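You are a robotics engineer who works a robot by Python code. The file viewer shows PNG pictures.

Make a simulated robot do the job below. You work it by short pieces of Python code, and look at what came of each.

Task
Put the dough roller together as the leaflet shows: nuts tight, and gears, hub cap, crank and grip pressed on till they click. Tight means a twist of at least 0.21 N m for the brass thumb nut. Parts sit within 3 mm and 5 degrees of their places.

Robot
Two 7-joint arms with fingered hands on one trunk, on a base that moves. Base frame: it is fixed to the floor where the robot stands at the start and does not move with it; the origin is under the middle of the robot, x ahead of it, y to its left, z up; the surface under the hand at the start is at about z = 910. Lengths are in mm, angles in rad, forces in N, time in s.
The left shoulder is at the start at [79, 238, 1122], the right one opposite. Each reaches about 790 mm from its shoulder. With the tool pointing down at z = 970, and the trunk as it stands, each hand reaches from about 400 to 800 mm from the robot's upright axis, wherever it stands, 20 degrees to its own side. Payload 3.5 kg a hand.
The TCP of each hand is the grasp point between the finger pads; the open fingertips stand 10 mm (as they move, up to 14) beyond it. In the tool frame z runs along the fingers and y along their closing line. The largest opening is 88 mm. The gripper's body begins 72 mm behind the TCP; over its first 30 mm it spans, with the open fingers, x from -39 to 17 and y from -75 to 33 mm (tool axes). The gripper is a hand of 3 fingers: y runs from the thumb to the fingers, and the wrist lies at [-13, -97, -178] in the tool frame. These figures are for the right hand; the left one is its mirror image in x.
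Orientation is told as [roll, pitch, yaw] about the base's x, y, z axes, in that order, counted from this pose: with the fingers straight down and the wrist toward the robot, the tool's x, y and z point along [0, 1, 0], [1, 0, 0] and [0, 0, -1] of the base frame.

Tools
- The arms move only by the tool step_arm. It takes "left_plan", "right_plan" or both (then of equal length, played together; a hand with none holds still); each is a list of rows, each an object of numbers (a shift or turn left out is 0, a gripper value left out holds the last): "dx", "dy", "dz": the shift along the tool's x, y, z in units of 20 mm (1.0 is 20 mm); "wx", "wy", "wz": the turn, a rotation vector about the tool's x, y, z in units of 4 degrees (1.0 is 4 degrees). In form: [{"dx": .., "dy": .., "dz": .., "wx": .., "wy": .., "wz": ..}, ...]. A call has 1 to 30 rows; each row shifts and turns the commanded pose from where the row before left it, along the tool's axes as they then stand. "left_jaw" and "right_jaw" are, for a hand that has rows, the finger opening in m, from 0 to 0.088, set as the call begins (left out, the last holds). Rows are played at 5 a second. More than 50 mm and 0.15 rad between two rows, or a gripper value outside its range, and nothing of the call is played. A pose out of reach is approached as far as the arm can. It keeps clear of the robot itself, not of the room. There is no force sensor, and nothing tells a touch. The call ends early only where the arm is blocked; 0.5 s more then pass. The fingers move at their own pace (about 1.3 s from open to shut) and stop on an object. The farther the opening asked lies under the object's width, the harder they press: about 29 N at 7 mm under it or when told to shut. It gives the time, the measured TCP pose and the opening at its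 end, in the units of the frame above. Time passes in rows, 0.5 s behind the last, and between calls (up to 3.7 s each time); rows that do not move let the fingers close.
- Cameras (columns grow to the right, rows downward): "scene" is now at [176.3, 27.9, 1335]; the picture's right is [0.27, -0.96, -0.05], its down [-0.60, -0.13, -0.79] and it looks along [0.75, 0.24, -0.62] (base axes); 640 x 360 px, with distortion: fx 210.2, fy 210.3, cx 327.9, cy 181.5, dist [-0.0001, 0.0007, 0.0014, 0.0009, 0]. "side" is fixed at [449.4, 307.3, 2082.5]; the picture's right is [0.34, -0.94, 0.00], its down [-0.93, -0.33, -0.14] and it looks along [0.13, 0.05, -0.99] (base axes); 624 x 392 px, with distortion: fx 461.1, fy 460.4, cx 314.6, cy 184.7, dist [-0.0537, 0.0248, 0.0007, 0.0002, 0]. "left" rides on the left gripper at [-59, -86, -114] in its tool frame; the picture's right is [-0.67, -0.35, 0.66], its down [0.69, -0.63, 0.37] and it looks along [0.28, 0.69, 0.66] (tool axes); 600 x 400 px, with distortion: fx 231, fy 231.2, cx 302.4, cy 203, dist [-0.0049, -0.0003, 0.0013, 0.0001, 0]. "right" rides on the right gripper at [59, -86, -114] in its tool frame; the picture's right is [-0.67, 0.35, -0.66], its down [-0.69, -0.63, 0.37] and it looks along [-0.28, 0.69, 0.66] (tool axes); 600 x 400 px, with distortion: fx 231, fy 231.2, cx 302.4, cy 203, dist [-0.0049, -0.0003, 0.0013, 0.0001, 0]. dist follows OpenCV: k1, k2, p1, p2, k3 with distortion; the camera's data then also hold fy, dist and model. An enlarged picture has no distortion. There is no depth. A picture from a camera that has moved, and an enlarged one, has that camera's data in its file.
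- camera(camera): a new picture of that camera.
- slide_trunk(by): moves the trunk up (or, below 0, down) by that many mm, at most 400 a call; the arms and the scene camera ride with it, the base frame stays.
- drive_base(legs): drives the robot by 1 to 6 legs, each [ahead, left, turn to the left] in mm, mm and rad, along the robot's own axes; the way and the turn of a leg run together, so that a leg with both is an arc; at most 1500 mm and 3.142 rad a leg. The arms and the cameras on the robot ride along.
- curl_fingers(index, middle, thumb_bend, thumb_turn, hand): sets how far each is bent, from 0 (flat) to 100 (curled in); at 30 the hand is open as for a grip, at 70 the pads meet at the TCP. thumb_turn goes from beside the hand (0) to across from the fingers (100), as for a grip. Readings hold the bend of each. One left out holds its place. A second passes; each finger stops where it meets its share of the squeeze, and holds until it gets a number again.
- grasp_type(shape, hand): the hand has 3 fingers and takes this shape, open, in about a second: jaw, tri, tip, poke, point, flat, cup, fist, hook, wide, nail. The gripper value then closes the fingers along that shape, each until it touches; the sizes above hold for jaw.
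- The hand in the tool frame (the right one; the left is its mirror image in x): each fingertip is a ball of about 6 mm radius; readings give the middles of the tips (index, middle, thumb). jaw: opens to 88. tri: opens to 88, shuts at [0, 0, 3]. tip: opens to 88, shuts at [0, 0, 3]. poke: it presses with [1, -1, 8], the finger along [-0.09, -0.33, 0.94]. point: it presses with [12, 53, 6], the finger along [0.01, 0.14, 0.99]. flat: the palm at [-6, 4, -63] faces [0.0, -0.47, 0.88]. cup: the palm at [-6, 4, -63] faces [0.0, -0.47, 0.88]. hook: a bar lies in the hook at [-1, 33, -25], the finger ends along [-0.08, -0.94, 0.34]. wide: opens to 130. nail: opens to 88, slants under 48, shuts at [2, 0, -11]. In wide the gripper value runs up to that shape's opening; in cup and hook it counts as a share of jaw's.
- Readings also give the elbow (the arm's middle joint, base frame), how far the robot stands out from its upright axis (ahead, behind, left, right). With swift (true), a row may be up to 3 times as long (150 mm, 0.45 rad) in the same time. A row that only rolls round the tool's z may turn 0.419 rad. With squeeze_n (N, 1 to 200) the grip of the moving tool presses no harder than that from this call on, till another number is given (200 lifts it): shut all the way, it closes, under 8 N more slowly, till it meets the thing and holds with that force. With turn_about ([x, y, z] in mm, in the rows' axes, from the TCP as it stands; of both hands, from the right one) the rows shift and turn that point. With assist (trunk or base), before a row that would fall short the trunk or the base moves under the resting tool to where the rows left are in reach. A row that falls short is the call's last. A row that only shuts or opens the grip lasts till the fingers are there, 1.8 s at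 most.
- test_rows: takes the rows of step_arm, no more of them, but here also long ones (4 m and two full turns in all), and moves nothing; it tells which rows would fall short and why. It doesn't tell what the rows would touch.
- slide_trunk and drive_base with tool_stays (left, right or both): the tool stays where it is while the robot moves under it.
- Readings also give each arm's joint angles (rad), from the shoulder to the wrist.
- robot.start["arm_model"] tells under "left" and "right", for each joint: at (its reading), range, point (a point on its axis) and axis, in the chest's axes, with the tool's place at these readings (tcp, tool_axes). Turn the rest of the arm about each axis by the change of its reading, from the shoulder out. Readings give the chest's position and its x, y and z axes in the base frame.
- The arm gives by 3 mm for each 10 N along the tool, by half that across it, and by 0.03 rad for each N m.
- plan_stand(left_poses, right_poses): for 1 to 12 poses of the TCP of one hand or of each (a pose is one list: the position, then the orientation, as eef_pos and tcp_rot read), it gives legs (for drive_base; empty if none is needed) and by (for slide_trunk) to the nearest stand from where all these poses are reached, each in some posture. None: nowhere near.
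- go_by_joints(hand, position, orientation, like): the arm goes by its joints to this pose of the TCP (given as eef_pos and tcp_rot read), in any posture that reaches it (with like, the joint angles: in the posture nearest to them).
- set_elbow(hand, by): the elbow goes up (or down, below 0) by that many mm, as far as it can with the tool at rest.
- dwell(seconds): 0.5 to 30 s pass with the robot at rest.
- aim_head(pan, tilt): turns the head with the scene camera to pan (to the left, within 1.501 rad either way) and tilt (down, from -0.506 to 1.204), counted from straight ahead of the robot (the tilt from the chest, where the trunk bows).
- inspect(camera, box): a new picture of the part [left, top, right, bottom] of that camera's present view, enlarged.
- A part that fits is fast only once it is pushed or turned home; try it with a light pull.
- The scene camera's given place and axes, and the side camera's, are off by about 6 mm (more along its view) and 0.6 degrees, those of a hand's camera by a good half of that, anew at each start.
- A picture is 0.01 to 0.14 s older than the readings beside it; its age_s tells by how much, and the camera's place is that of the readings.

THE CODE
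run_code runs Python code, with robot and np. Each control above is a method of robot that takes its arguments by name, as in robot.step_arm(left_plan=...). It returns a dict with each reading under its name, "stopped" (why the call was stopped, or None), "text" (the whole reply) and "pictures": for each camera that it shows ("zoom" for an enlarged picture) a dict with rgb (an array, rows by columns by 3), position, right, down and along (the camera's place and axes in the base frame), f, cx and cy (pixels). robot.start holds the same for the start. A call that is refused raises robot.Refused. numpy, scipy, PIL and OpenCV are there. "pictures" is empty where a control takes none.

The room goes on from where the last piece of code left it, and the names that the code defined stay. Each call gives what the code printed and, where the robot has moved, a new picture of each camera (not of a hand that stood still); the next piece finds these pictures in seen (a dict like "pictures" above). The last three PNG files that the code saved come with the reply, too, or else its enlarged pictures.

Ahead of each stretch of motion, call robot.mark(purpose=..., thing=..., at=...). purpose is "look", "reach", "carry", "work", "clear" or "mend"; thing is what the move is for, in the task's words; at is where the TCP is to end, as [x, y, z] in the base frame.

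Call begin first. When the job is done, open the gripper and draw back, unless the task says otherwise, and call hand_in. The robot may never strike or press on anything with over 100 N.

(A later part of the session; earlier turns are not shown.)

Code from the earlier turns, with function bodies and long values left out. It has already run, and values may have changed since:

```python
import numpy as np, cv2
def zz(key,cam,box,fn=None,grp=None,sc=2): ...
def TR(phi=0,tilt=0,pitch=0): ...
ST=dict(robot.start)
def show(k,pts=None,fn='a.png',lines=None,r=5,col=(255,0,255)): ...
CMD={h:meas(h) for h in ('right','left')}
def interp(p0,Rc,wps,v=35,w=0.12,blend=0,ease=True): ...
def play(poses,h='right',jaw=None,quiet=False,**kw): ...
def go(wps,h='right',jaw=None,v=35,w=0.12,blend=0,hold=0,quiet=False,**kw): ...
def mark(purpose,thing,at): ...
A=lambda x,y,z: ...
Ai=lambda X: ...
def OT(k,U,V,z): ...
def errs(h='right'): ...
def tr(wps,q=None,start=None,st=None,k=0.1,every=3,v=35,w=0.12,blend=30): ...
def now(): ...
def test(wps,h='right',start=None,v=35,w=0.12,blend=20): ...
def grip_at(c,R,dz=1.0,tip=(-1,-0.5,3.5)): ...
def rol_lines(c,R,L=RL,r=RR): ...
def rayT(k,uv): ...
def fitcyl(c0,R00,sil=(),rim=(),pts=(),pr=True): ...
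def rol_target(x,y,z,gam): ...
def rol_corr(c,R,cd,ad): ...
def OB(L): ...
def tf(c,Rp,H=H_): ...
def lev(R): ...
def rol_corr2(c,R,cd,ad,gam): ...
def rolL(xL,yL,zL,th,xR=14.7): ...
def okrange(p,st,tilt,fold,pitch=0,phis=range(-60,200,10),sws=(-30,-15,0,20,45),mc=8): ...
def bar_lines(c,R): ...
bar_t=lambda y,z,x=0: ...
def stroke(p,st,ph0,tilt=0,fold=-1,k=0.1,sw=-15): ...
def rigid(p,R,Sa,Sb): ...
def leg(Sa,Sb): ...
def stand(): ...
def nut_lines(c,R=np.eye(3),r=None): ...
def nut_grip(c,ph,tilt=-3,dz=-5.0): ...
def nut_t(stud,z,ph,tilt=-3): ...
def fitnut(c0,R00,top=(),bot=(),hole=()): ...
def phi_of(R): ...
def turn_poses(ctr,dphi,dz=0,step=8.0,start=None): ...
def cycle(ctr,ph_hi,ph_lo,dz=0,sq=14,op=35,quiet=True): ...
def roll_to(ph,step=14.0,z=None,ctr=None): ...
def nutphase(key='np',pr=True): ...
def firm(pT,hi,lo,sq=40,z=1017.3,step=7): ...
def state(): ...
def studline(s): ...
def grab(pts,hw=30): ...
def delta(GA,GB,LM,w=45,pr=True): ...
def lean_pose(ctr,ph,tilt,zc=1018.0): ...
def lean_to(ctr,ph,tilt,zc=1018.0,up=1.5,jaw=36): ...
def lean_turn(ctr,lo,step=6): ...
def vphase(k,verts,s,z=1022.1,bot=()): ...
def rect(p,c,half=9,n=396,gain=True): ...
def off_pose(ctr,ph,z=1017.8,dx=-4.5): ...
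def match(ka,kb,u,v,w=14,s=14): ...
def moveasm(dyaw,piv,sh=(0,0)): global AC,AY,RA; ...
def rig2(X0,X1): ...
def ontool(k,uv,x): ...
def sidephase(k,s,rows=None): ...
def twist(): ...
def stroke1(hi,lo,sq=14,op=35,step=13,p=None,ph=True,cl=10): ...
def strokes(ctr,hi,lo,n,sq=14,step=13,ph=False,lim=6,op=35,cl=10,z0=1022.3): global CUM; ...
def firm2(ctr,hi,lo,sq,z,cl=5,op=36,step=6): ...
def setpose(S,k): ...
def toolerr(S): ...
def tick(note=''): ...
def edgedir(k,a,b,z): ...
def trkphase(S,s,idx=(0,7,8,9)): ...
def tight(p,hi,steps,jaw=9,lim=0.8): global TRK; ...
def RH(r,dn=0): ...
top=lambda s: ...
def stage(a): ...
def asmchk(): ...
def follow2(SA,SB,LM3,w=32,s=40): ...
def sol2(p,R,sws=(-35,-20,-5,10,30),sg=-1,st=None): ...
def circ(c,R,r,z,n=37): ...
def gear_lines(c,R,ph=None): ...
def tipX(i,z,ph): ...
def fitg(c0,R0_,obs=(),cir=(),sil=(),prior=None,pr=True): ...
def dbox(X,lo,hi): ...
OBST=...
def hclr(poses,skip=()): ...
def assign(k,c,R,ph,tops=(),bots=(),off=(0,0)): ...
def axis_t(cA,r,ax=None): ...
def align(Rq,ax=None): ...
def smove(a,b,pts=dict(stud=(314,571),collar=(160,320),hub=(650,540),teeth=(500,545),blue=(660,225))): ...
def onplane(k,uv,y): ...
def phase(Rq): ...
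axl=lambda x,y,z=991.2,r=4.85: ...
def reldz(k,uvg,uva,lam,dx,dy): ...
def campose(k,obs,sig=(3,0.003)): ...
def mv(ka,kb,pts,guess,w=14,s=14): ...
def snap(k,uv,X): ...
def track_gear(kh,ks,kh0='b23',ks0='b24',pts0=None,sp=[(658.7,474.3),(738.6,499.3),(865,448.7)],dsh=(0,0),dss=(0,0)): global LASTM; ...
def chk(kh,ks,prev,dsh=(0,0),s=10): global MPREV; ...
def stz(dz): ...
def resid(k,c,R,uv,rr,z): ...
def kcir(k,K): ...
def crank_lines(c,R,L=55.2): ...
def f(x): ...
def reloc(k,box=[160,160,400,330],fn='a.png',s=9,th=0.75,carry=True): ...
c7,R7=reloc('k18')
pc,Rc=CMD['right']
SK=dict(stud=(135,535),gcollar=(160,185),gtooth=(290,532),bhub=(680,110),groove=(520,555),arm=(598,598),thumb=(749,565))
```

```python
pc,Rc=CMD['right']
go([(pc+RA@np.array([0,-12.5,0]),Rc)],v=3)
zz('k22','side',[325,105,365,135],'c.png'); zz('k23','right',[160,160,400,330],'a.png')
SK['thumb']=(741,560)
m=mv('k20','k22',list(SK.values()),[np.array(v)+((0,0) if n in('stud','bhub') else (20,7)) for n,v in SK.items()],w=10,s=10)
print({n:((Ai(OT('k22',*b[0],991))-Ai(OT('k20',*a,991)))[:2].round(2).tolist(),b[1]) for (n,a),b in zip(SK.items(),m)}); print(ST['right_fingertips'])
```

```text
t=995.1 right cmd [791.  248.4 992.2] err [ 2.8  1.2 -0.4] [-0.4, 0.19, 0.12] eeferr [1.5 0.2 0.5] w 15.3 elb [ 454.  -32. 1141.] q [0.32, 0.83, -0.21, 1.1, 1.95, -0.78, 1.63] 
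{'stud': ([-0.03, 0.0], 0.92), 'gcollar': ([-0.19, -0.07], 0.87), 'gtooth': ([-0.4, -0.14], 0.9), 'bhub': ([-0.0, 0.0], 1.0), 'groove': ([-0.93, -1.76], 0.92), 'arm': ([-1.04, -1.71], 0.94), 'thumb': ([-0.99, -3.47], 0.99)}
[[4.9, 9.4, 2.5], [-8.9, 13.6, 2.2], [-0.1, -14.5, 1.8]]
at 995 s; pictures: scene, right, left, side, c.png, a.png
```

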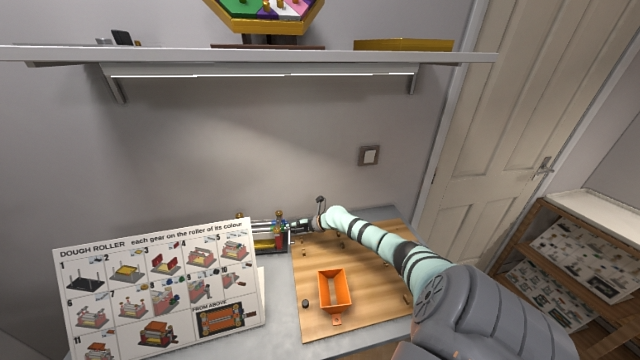

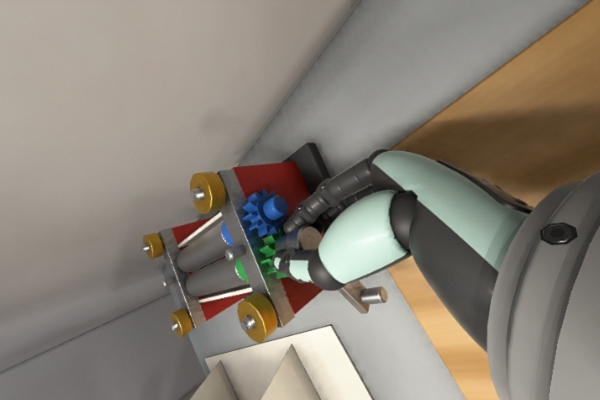

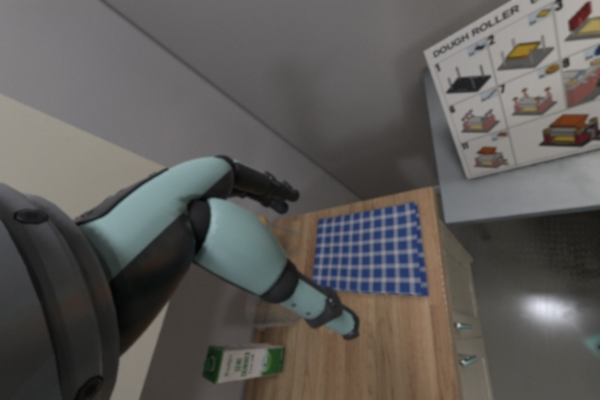

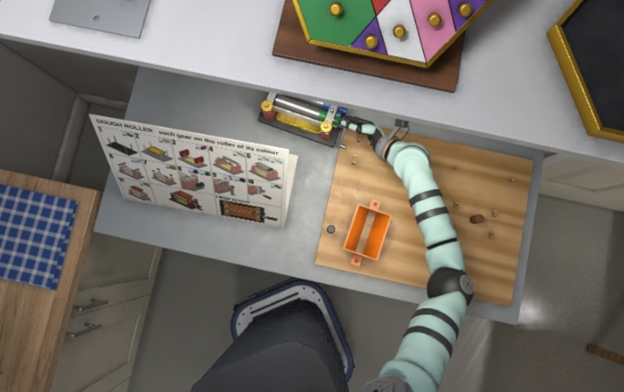

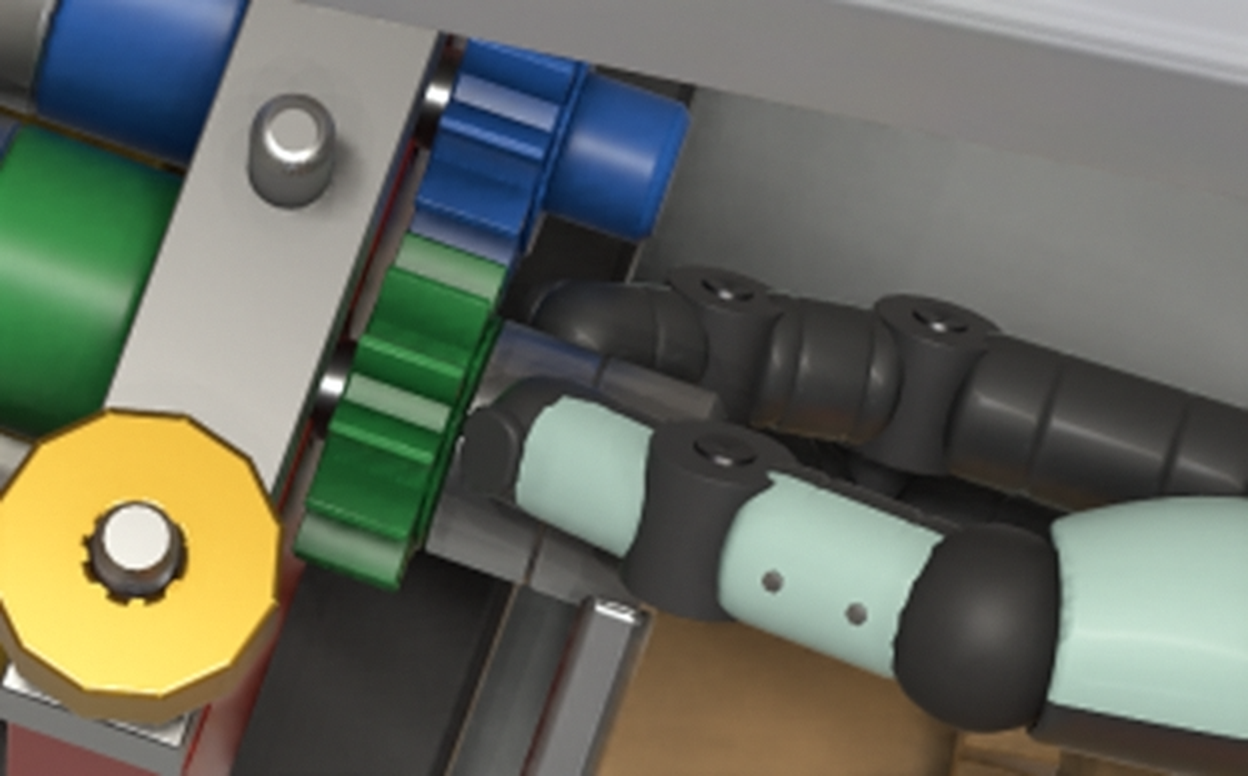

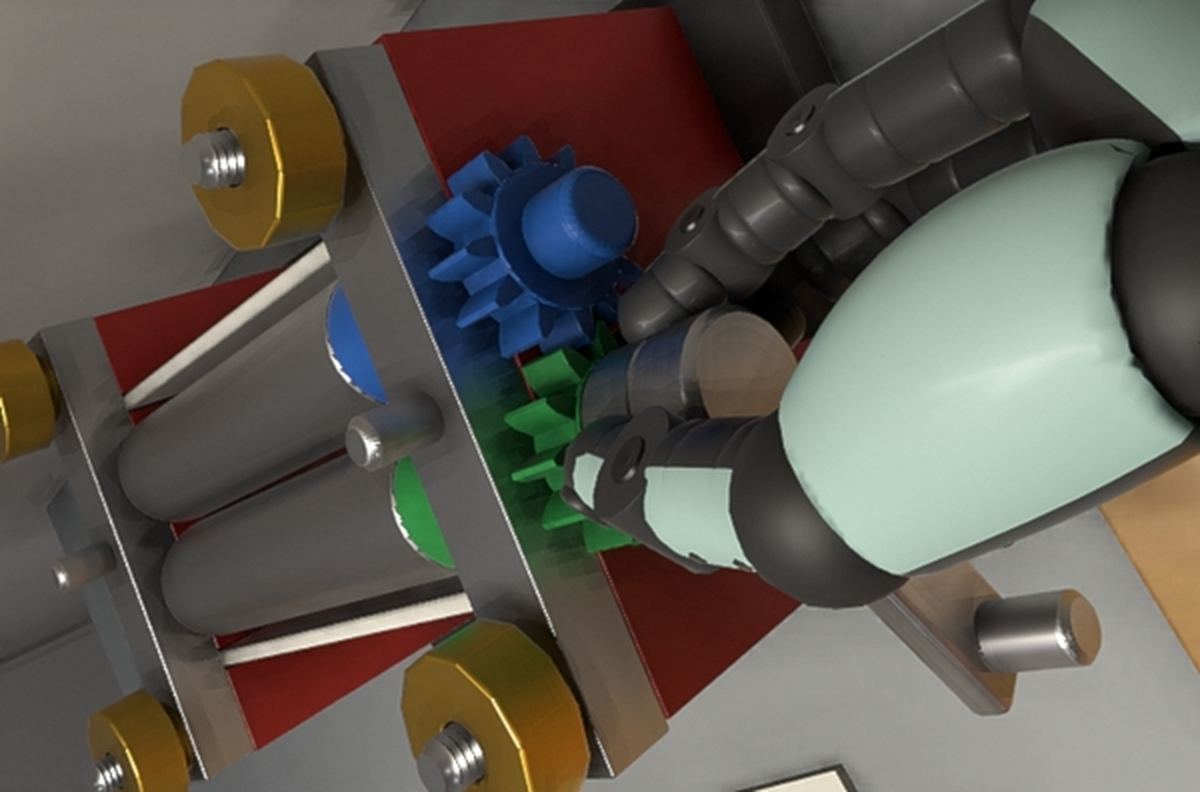

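```python
pc,Rc=CMD['right']; p1=pc+RA@np.array([0,2.0,0])
mark('clear','crank',pc+RA@np.array([0,-32,10]))
play([(p1,Rc)]*4,jaw=31)
zz('k24','right',[160,160,400,330],'a.png'); zz('k25','side',[315,100,385,170],'c.png')
```

```text
t=996.2 right cmd [791.3 250.4 992.2] err [ 2.8 -2.3 -0.6] [-0.32, 0.05, 0.21] eeferr [ 1.  -2.2 -1.5] w 30.4 elb [ 454.  -34. 1139.] q [0.32, 0.83, -0.21, 1.1, 1.95, -0.78, 1.62]
at 996 s; pictures: scene, right, side, a.png, c.png
```

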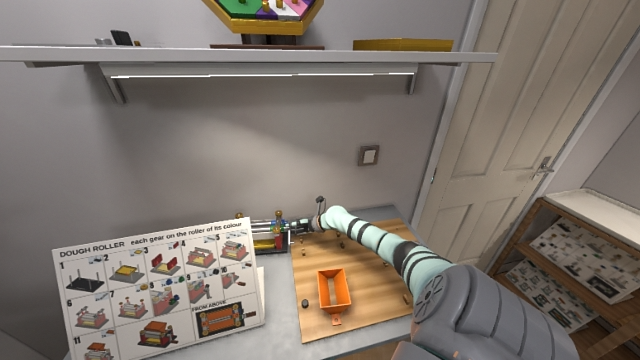

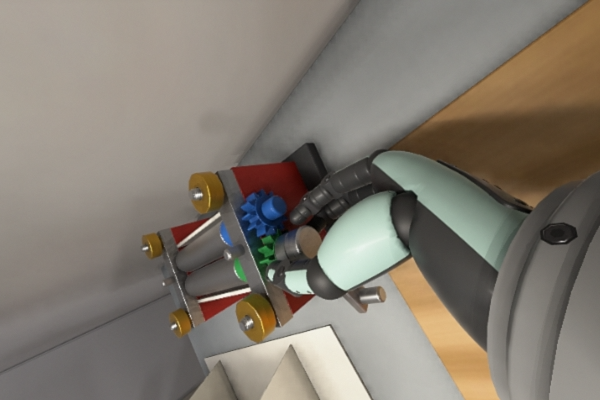

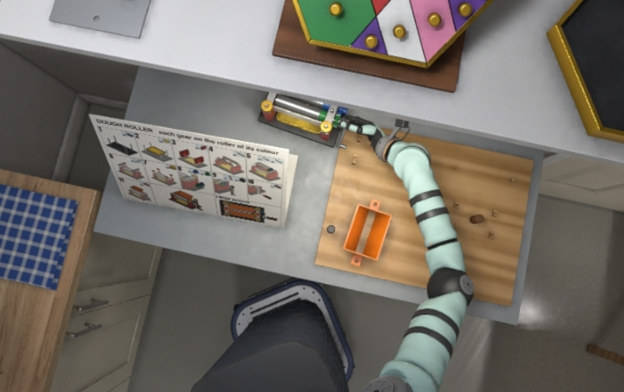

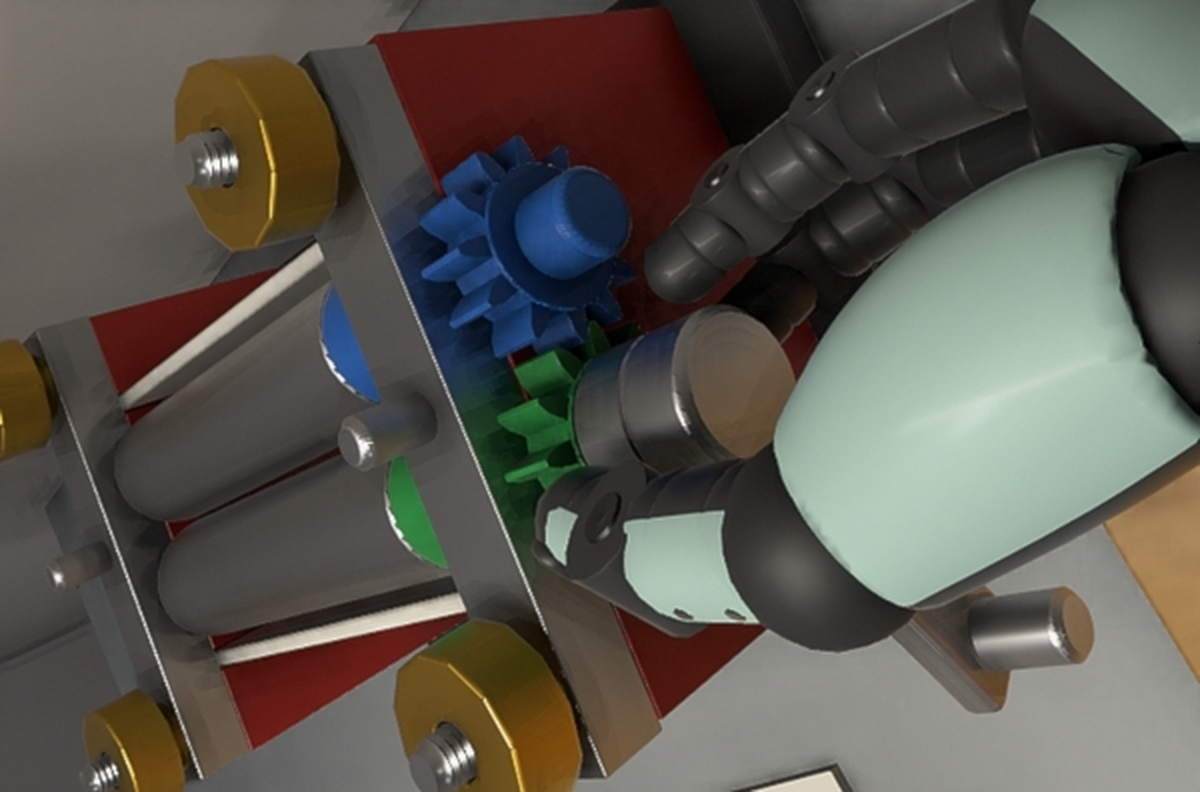

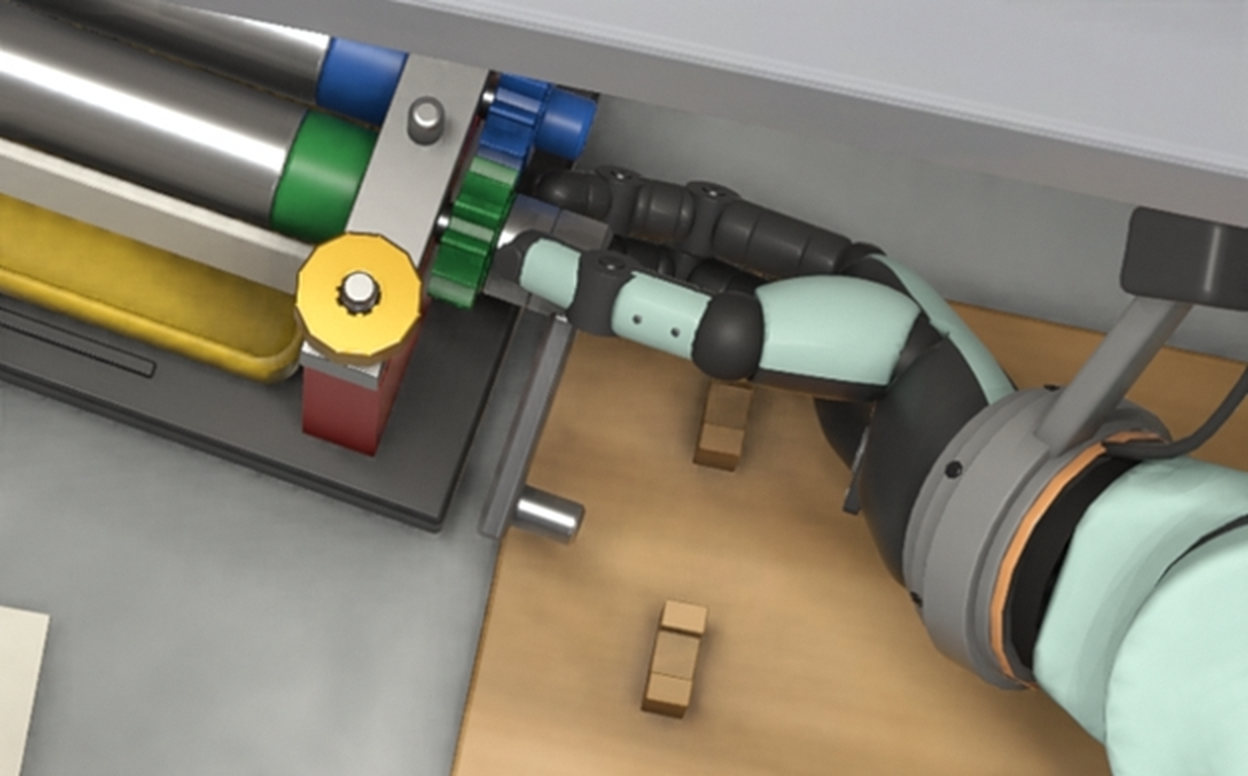

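```python
zz('c0','side',[318,218,346,242],'a.png'); zz('c1','scene',[292,290,322,314],'b.png')
cc=np.array([534.2,222.9,919.7]); pc,Rc=CMD['right']
for ph_ in (-20,0,20):
    Rg=TR(ph_,0); pg=cc+[0,0,6]-Rg@np.array([-1.9,0,3])
    wp=[(pc+RA@np.array([0,-22,1]),Rc),(pc+RA@np.array([-14,-40,30]),Rc),(pg+[22,0,85],Rg),(pg+[0,0,28],Rg)]
    print(ph_); tr(wp+[(pg,Rg)],k=0.0,every=7); hclr(interp(*CMD['right'],wp+[(pg,Rg)],v=35,w=0.12,blend=14))
```

```text
-20
   0 [788. 235. 995.] [0.28, 0.85, -0.2, 1.13, 1.96, -0.78, 1.63] e 0.0 sw -29 elb [ 449.  -44. 1140.] clr 88
   7 [ 687.  217. 1019.] [0.19, 1.28, -0.45, 1.8, 1.34, -0.94, 2.32] e 0.0 sw -3 elb [ 453. -122. 1234.] clr 138
   14 [ 585.  223. 1015.] [0.51, 1.2, -0.83, 2.21, 1.27, -1.99, 2.78] e 0.0 sw -6 elb [ 493.  -70. 1232.] clr 96
   19 [535. 225. 929.] [0.46, 0.96, -1.06, 2.12, 1.07, -2.22, 2.9] e 0.0 sw -14 elb [ 476.  -33. 1165.] clr 92
   maxerr 0.0 maxstep 0.2 minclr 88
{'board': 17, 'table': 27, 'hopper': 6, 'grip': 164, 'crank': 204, 'crad': 9, 'crad2': 74, 'crad1': 41, 'asm': 42, 'plate': 43, 'wall': 89}
0
   0 [788. 235. 995.] [0.28, 0.85, -0.2, 1.13, 1.96, -0.78, 1.63] e 0.0 sw -29 elb [ 449.  -44. 1140.] clr 88
   7 [ 692.  217. 1019.] [0.14, 1.23, -0.37, 1.74, 1.43, -0.84, 2.02] e 0.0 sw -6 elb [ 445. -123. 1220.] clr 144
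   14 [ 597.  223. 1015.] [0.32, 1.27, -0.64, 2.2, 1.08, -1.56, 2.3] e 0.0 sw -5 elb [ 469. -105. 1236.] clr 109
   20 [534. 225. 929.] [0.32, 1.03, -0.97, 2.18, 0.76, -1.87, 2.37] e 0.0 sw -13 elb [ 458.  -68. 1168.] clr 101
   maxerr 0.0 maxstep 0.16 minclr 88
{'board': 17, 'table': 27, 'hopper': 20, 'grip': 164, 'crank': 200, 'crad': 10, 'crad2': 74, 'crad1': 42, 'asm': 42, 'plate': 43, 'wall': 100}
20
   0 [788. 235. 995.] [0.28, 0.85, -0.2, 1.13, 1.96, -0.78, 1.63] e 0.0 sw -29 elb [ 449.  -44. 1140.] clr 88
   7 [ 701.  217. 1019.] [0.11, 1.15, -0.28, 1.64, 1.61, -0.81, 1.71] e 0.0 sw -11 elb [ 437. -119. 1199.] clr 151
   14 [ 615.  221. 1016.] [0.14, 1.28, -0.43, 2.08, 1.11, -1.14, 1.83] e 0.0 sw -5 elb [ 446. -129. 1233.] clr 118
   21 [534. 225. 946.] [0.16, 1.09, -0.77, 2.25, 0.64, -1.54, 1.83] e 0.0 sw -12 elb [ 435. -103. 1175.] clr 91
   22 [534. 225. 929.] [0.15, 1.06, -0.79, 2.2, 0.58, -1.49, 1.82] e 0.0 sw -13 elb [ 430. -101. 1167.] clr 93
   maxerr 0.0 maxstep 0.13 minclr 88
{'board': 17, 'table': 27, 'hopper': 14, 'grip': 164, 'crank': 181, 'crad': 9, 'crad2': 74, 'crad1': 41, 'asm': 41, 'plate': 43, 'wall': 91}
at 996 s; pictures: a.png, b.png
```

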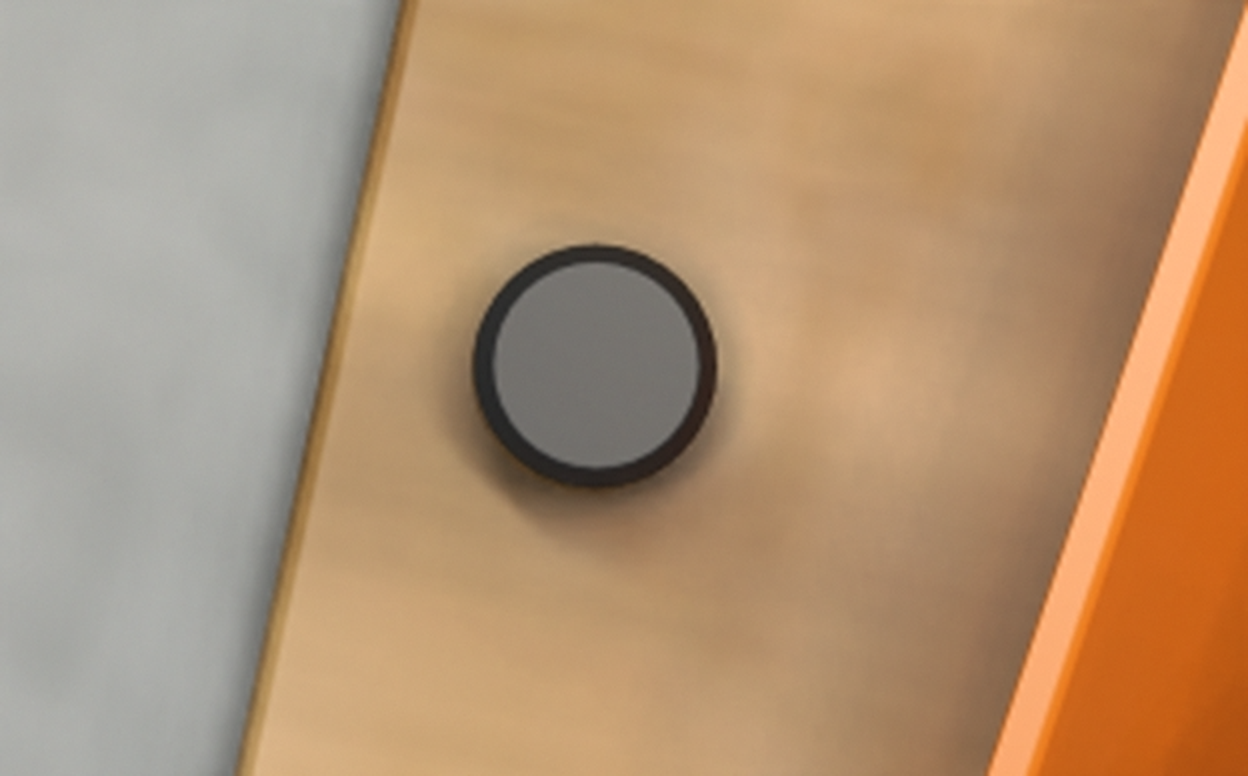

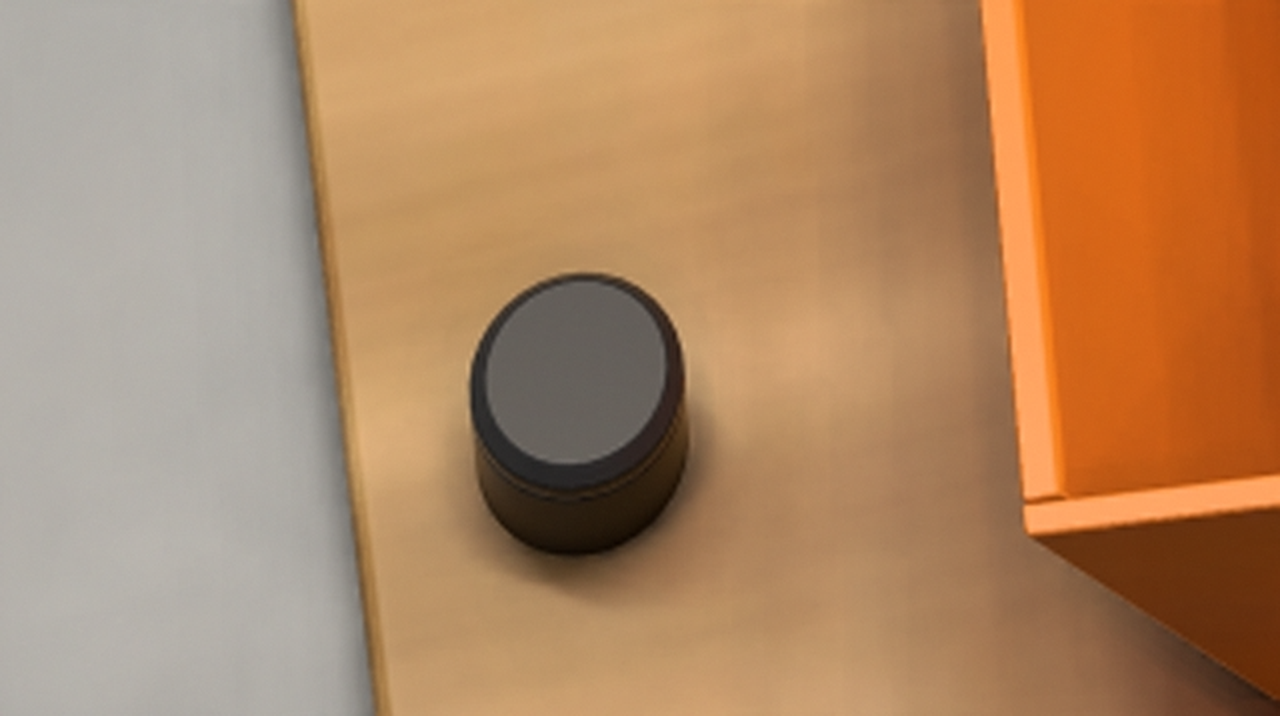

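```python
a,b=OT('c0',473,366,931),OT('c0',717,366,931); cc=np.r_[OT('c0',596,365,932.5)[:2],919.7]; print('cap',cc,'D',np.linalg.norm(a-b),'flat',np.linalg.norm(OT('c0',493,365,932.5)-OT('c0',699,365,932.5)))
del OBST['crank']; OBST['karm']=((733,218,955),(800,250,1003))
phc=5; Rg=TR(phc,0); pg=cc+[0,0,6]-Rg@np.array([-1.9,0,3])
wp=[(pc+RA@np.array([0,-24,1]),Rc),(pc+RA@np.array([-12,-42,32]),Rc),(pg+[22,0,88],Rg),(pg+[-2,2,28],Rg)]
test(wp); hclr(interp(*CMD['right'],wp,v=30,w=0.12,blend=12)[1:])
P0=interp(*CMD['right'],wp,v=30,w=0.12,blend=12); print([Ai(p).round(0).tolist() for p,_ in P0[:6]])
```

```text
cap [534.  222.4 919.7] D 20.96725047600559 flat 17.678953521854368
21 rows: every row is in reach | hand clr 96
    k 0.0 e0.00 st0.15 c87 [0.3, 1.1, -0.9, 2.3, 0.8, -1.9, 2.3]
    k 0.1 e0.00 st0.15 c87 [0.2, 1.0, -0.8, 2.3, 0.8, -1.9, 2.2]
    k 0.3 e0.00 st0.15 c87 [0.1, 0.9, -0.7, 2.3, 0.8, -1.9, 2.1]
{'board': 40, 'table': 50, 'hopper': 28, 'grip': 163, 'crad': 24, 'crad2': 78, 'crad1': 54, 'karm': 15, 'asm': 59, 'plate': 65, 'wall': 96}
[[-13.0, -121.0, 993.0], [-19.0, -140.0, 1009.0], [-30.0, -149.0, 1024.0], [-43.0, -150.0, 1024.0], [-56.0, -151.0, 1023.0], [-69.0, -152.0, 1023.0]]
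at 996 s; pictures: scene, side
```

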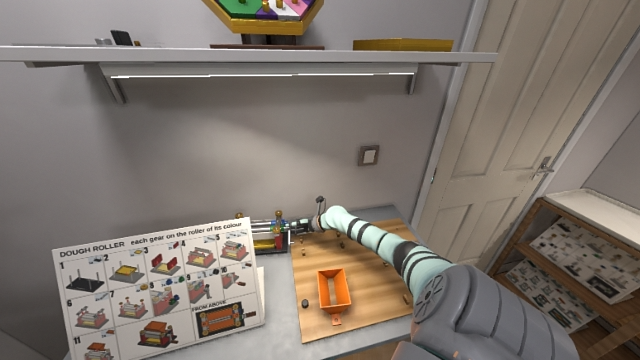

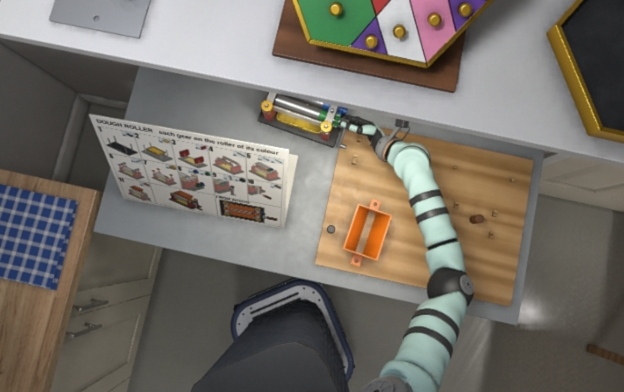

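```python
p1=pc+RA@np.array([0,-28,0.5])
poses=[(pc+RA@np.array([0,-7,0]),Rc),(pc+RA@np.array([0,-18,0]),Rc),(p1,Rc)]+interp(p1,Rc,wp[1:],v=30,w=0.12,blend=14)
mark('reach','hub cap',pg)
play(poses,jaw=34)
def cap_lines(c,R): return [circ(c,R,10.5,0),circ(c,R,10.5,10),circ(c,R,10.5,11.2),circ(c,R,8.85,12.8)]
zz('c2','right',[220,200,320,290]); show('c2',None,'a.png',cap_lines(cc,np.eye(3)))
zz('c3','side',[315,100,385,170],'c.png')
```

```text
t=1001.4 right cmd [531.8 226.3 956.7] err [ 1.2 -3.8 -0.2] [-0.17, -0.18, 0.32] eeferr [-0.4 -3.5 -0.1] w 34.5 elb [ 451.  -82. 1175.] q [0.27, 1.08, -0.86, 2.28, 0.79, -1.86, 2.24]
at 1001 s; pictures: scene, right, side, a.png, c.png
```

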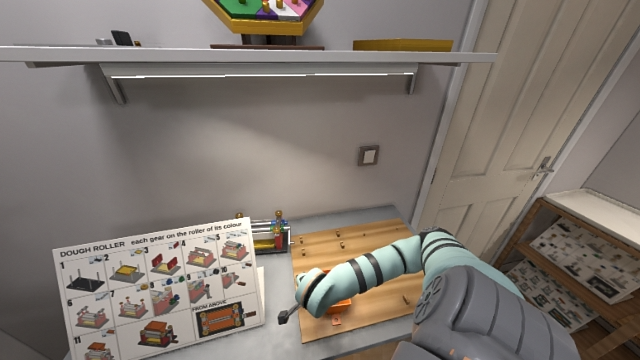

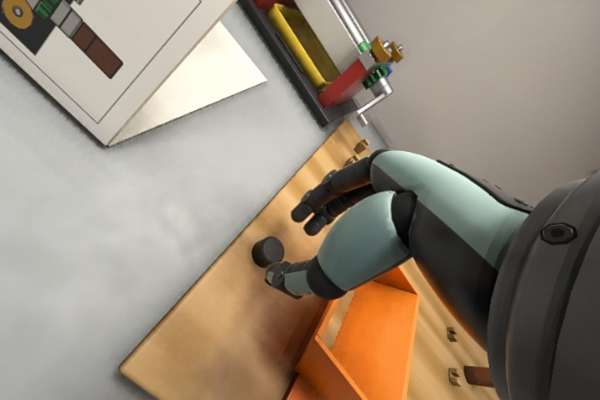

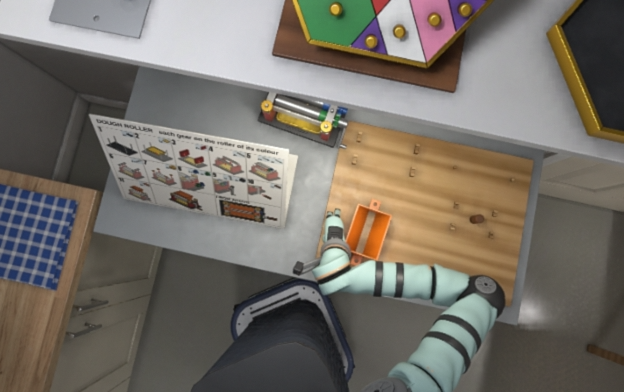

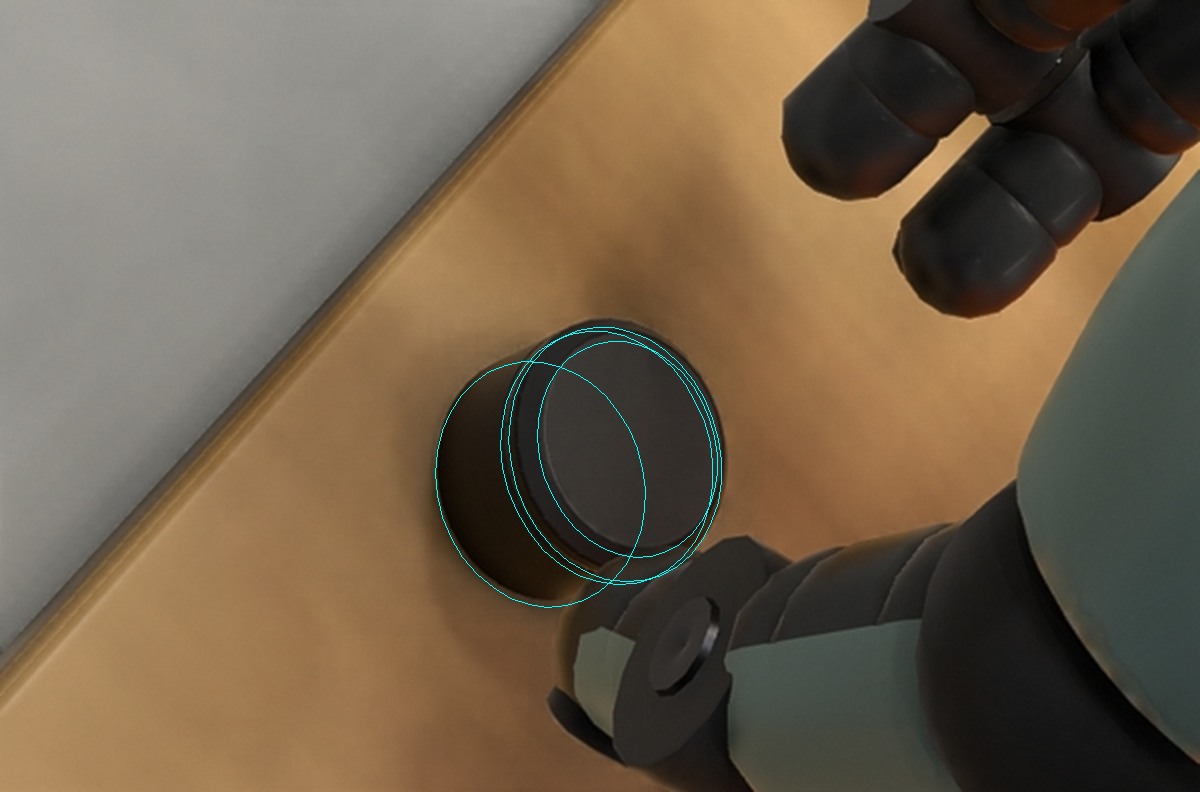

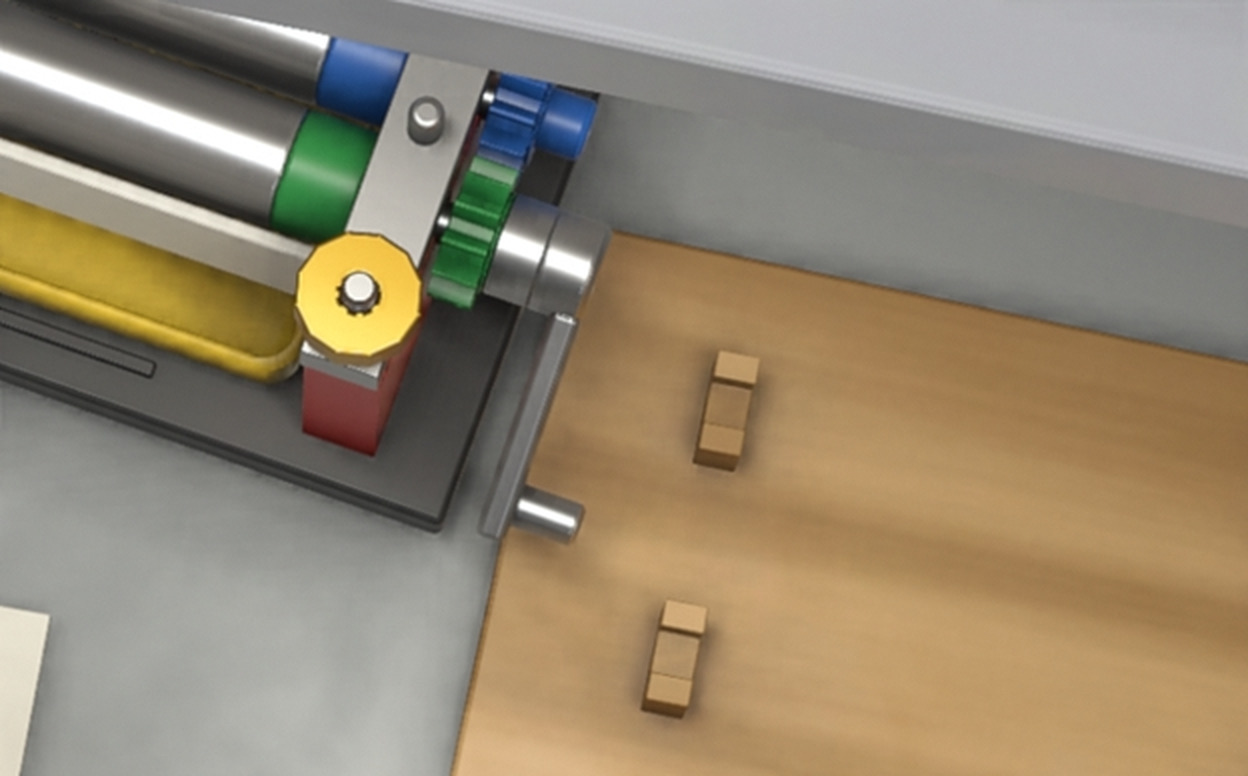

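```python
cir=[('c2',uv,10.5,0) for uv in ((436,470),(452,400),(455,545),(510,592),(550,601))]+[('c2',uv,10.5,11.4) for uv in ((610,319),(690,360),(725,450),(516,430))]+[('c2',uv,8.85,12.9) for uv in ((545,430),(570,355),(570,510),(640,549))]
c1,R1=fitg(cc,np.eye(3),cir=cir,prior=[5,5,0.05,.05,.05,.05])
pn,Rn=now(); e,_=errs(); print(Rn.T@(c1-pn))
Rg=TR(phc,-1.5,-0.5); pa=np.r_[c1[:2],919.7]+[0,0,5.7]-Rg@np.array([-2.0,-0.3,3.0]); pgc=pa-[e[0],e[1]*0.9,0.1]
go([(pgc+[0,0,15],Rg),(pgc,Rg)],v=11,blend=4)
zz('c4','right',[250,205,335,268]); show('c4',None,'a.png',cap_lines(c1,R1)); pn,Rn=now(); print(pn,Rn.T@(c1-pn),ST['right_fingertips'])
```

```text
fit [534.6 222.6 919.7] [0.03, 0.03, 0.0] sd [0.05, 0.04, 0.05, 0.05, 0.05, 0.05] res [-2. -3. -6. -2. -1. -1. -3. -1.  3.  4.  1.  1.  1.  0.  0.  1.  1.  1.  0.]
[ 0.   1.4 36.8]
t=1002.6 right cmd [533.5 228.  928.2] err [ 2.  -2.7 -0.4] [0.17, 0.01, 0.37] eeferr [-0.1 -2.9 -0.7] w 34.7 elb [ 445.  -75. 1162.] q [0.26, 1.02, -0.9, 2.19, 0.7, -1.81, 2.21] 
[535.5 225.4 927.9] [-2.5 -1.3  8.2] [[5.6, 22.6, 2.1], [-9.3, 23.0, 3.0], [0.4, -24.3, 1.9]]
at 1003 s; pictures: scene, right, side, a.png
```

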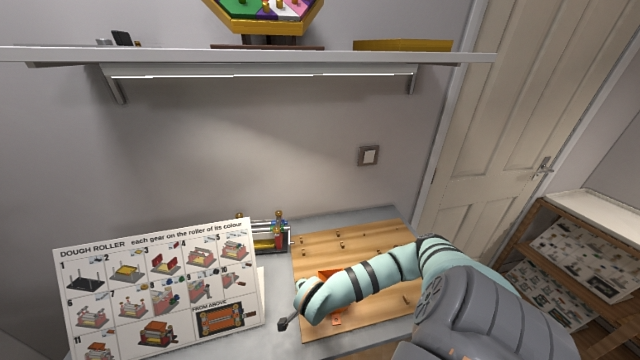

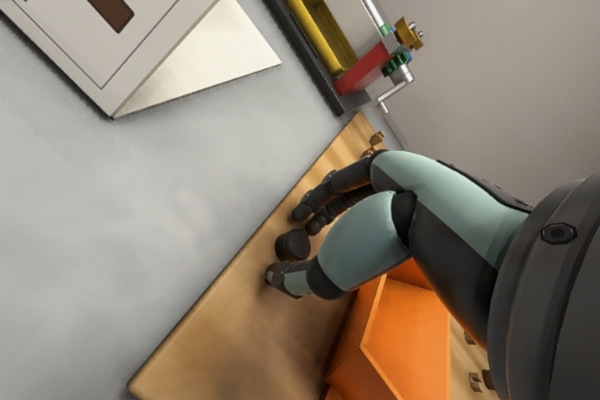

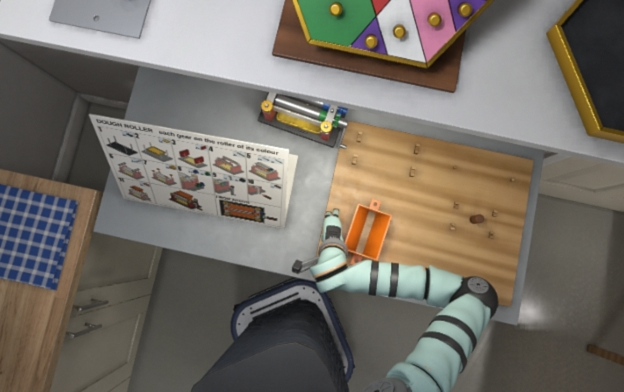

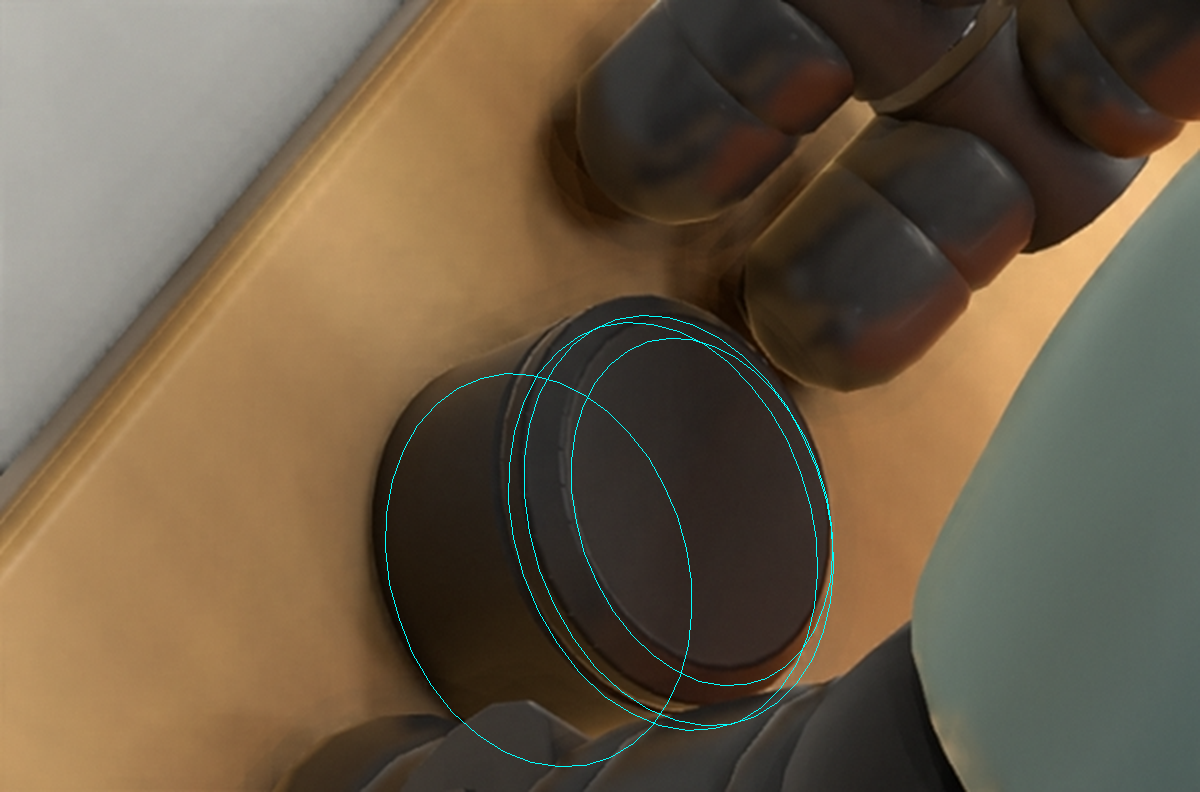

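```python
play([CMD['right']],jaw=6,squeeze_n=10); print(ST['right_fingertips'])
zz('c5','right',[250,205,335,268],'a.png')
pc,Rc=CMD['right']; mark('carry','hub cap',A(14.7,-106,991))
go([(pc+[0,0,14],Rc)],v=5); print(ST['right_fingertips'])
zz('c6','right',[250,205,335,268],'b.png')
```

```text
t=1003.9 right cmd [533.5 228.  928.2] err [ 1.5 -3.1 -0.1] [0.13, 0.05, 0.37] eeferr [-0.7 -3.3 -0.4] w 12.2 elb [ 445.  -75. 1162.] q [0.26, 1.02, -0.9, 2.19, 0.7, -1.81, 2.21] 
[[5.2, 9.6, 2.9], [-10.2, 9.9, 3.6], [1.4, -14.4, 3.2]]
t=1005.1 right cmd [533.5 228.  942.2] err [ 4.  -2.6 -2. ] [0.09, -0.12, 0.3] eeferr [ 1.5 -3.  -1.4] w 12.6 elb [ 451.  -75. 1169.] q [0.28, 1.04, -0.89, 2.23, 0.75, -1.85, 2.23] 
[[5.7, 10.8, 2.7], [-10.2, 9.9, 3.6], [0.1, -14.7, 2.7]]
at 1005 s; pictures: scene, right, side, a.png, b.png
```

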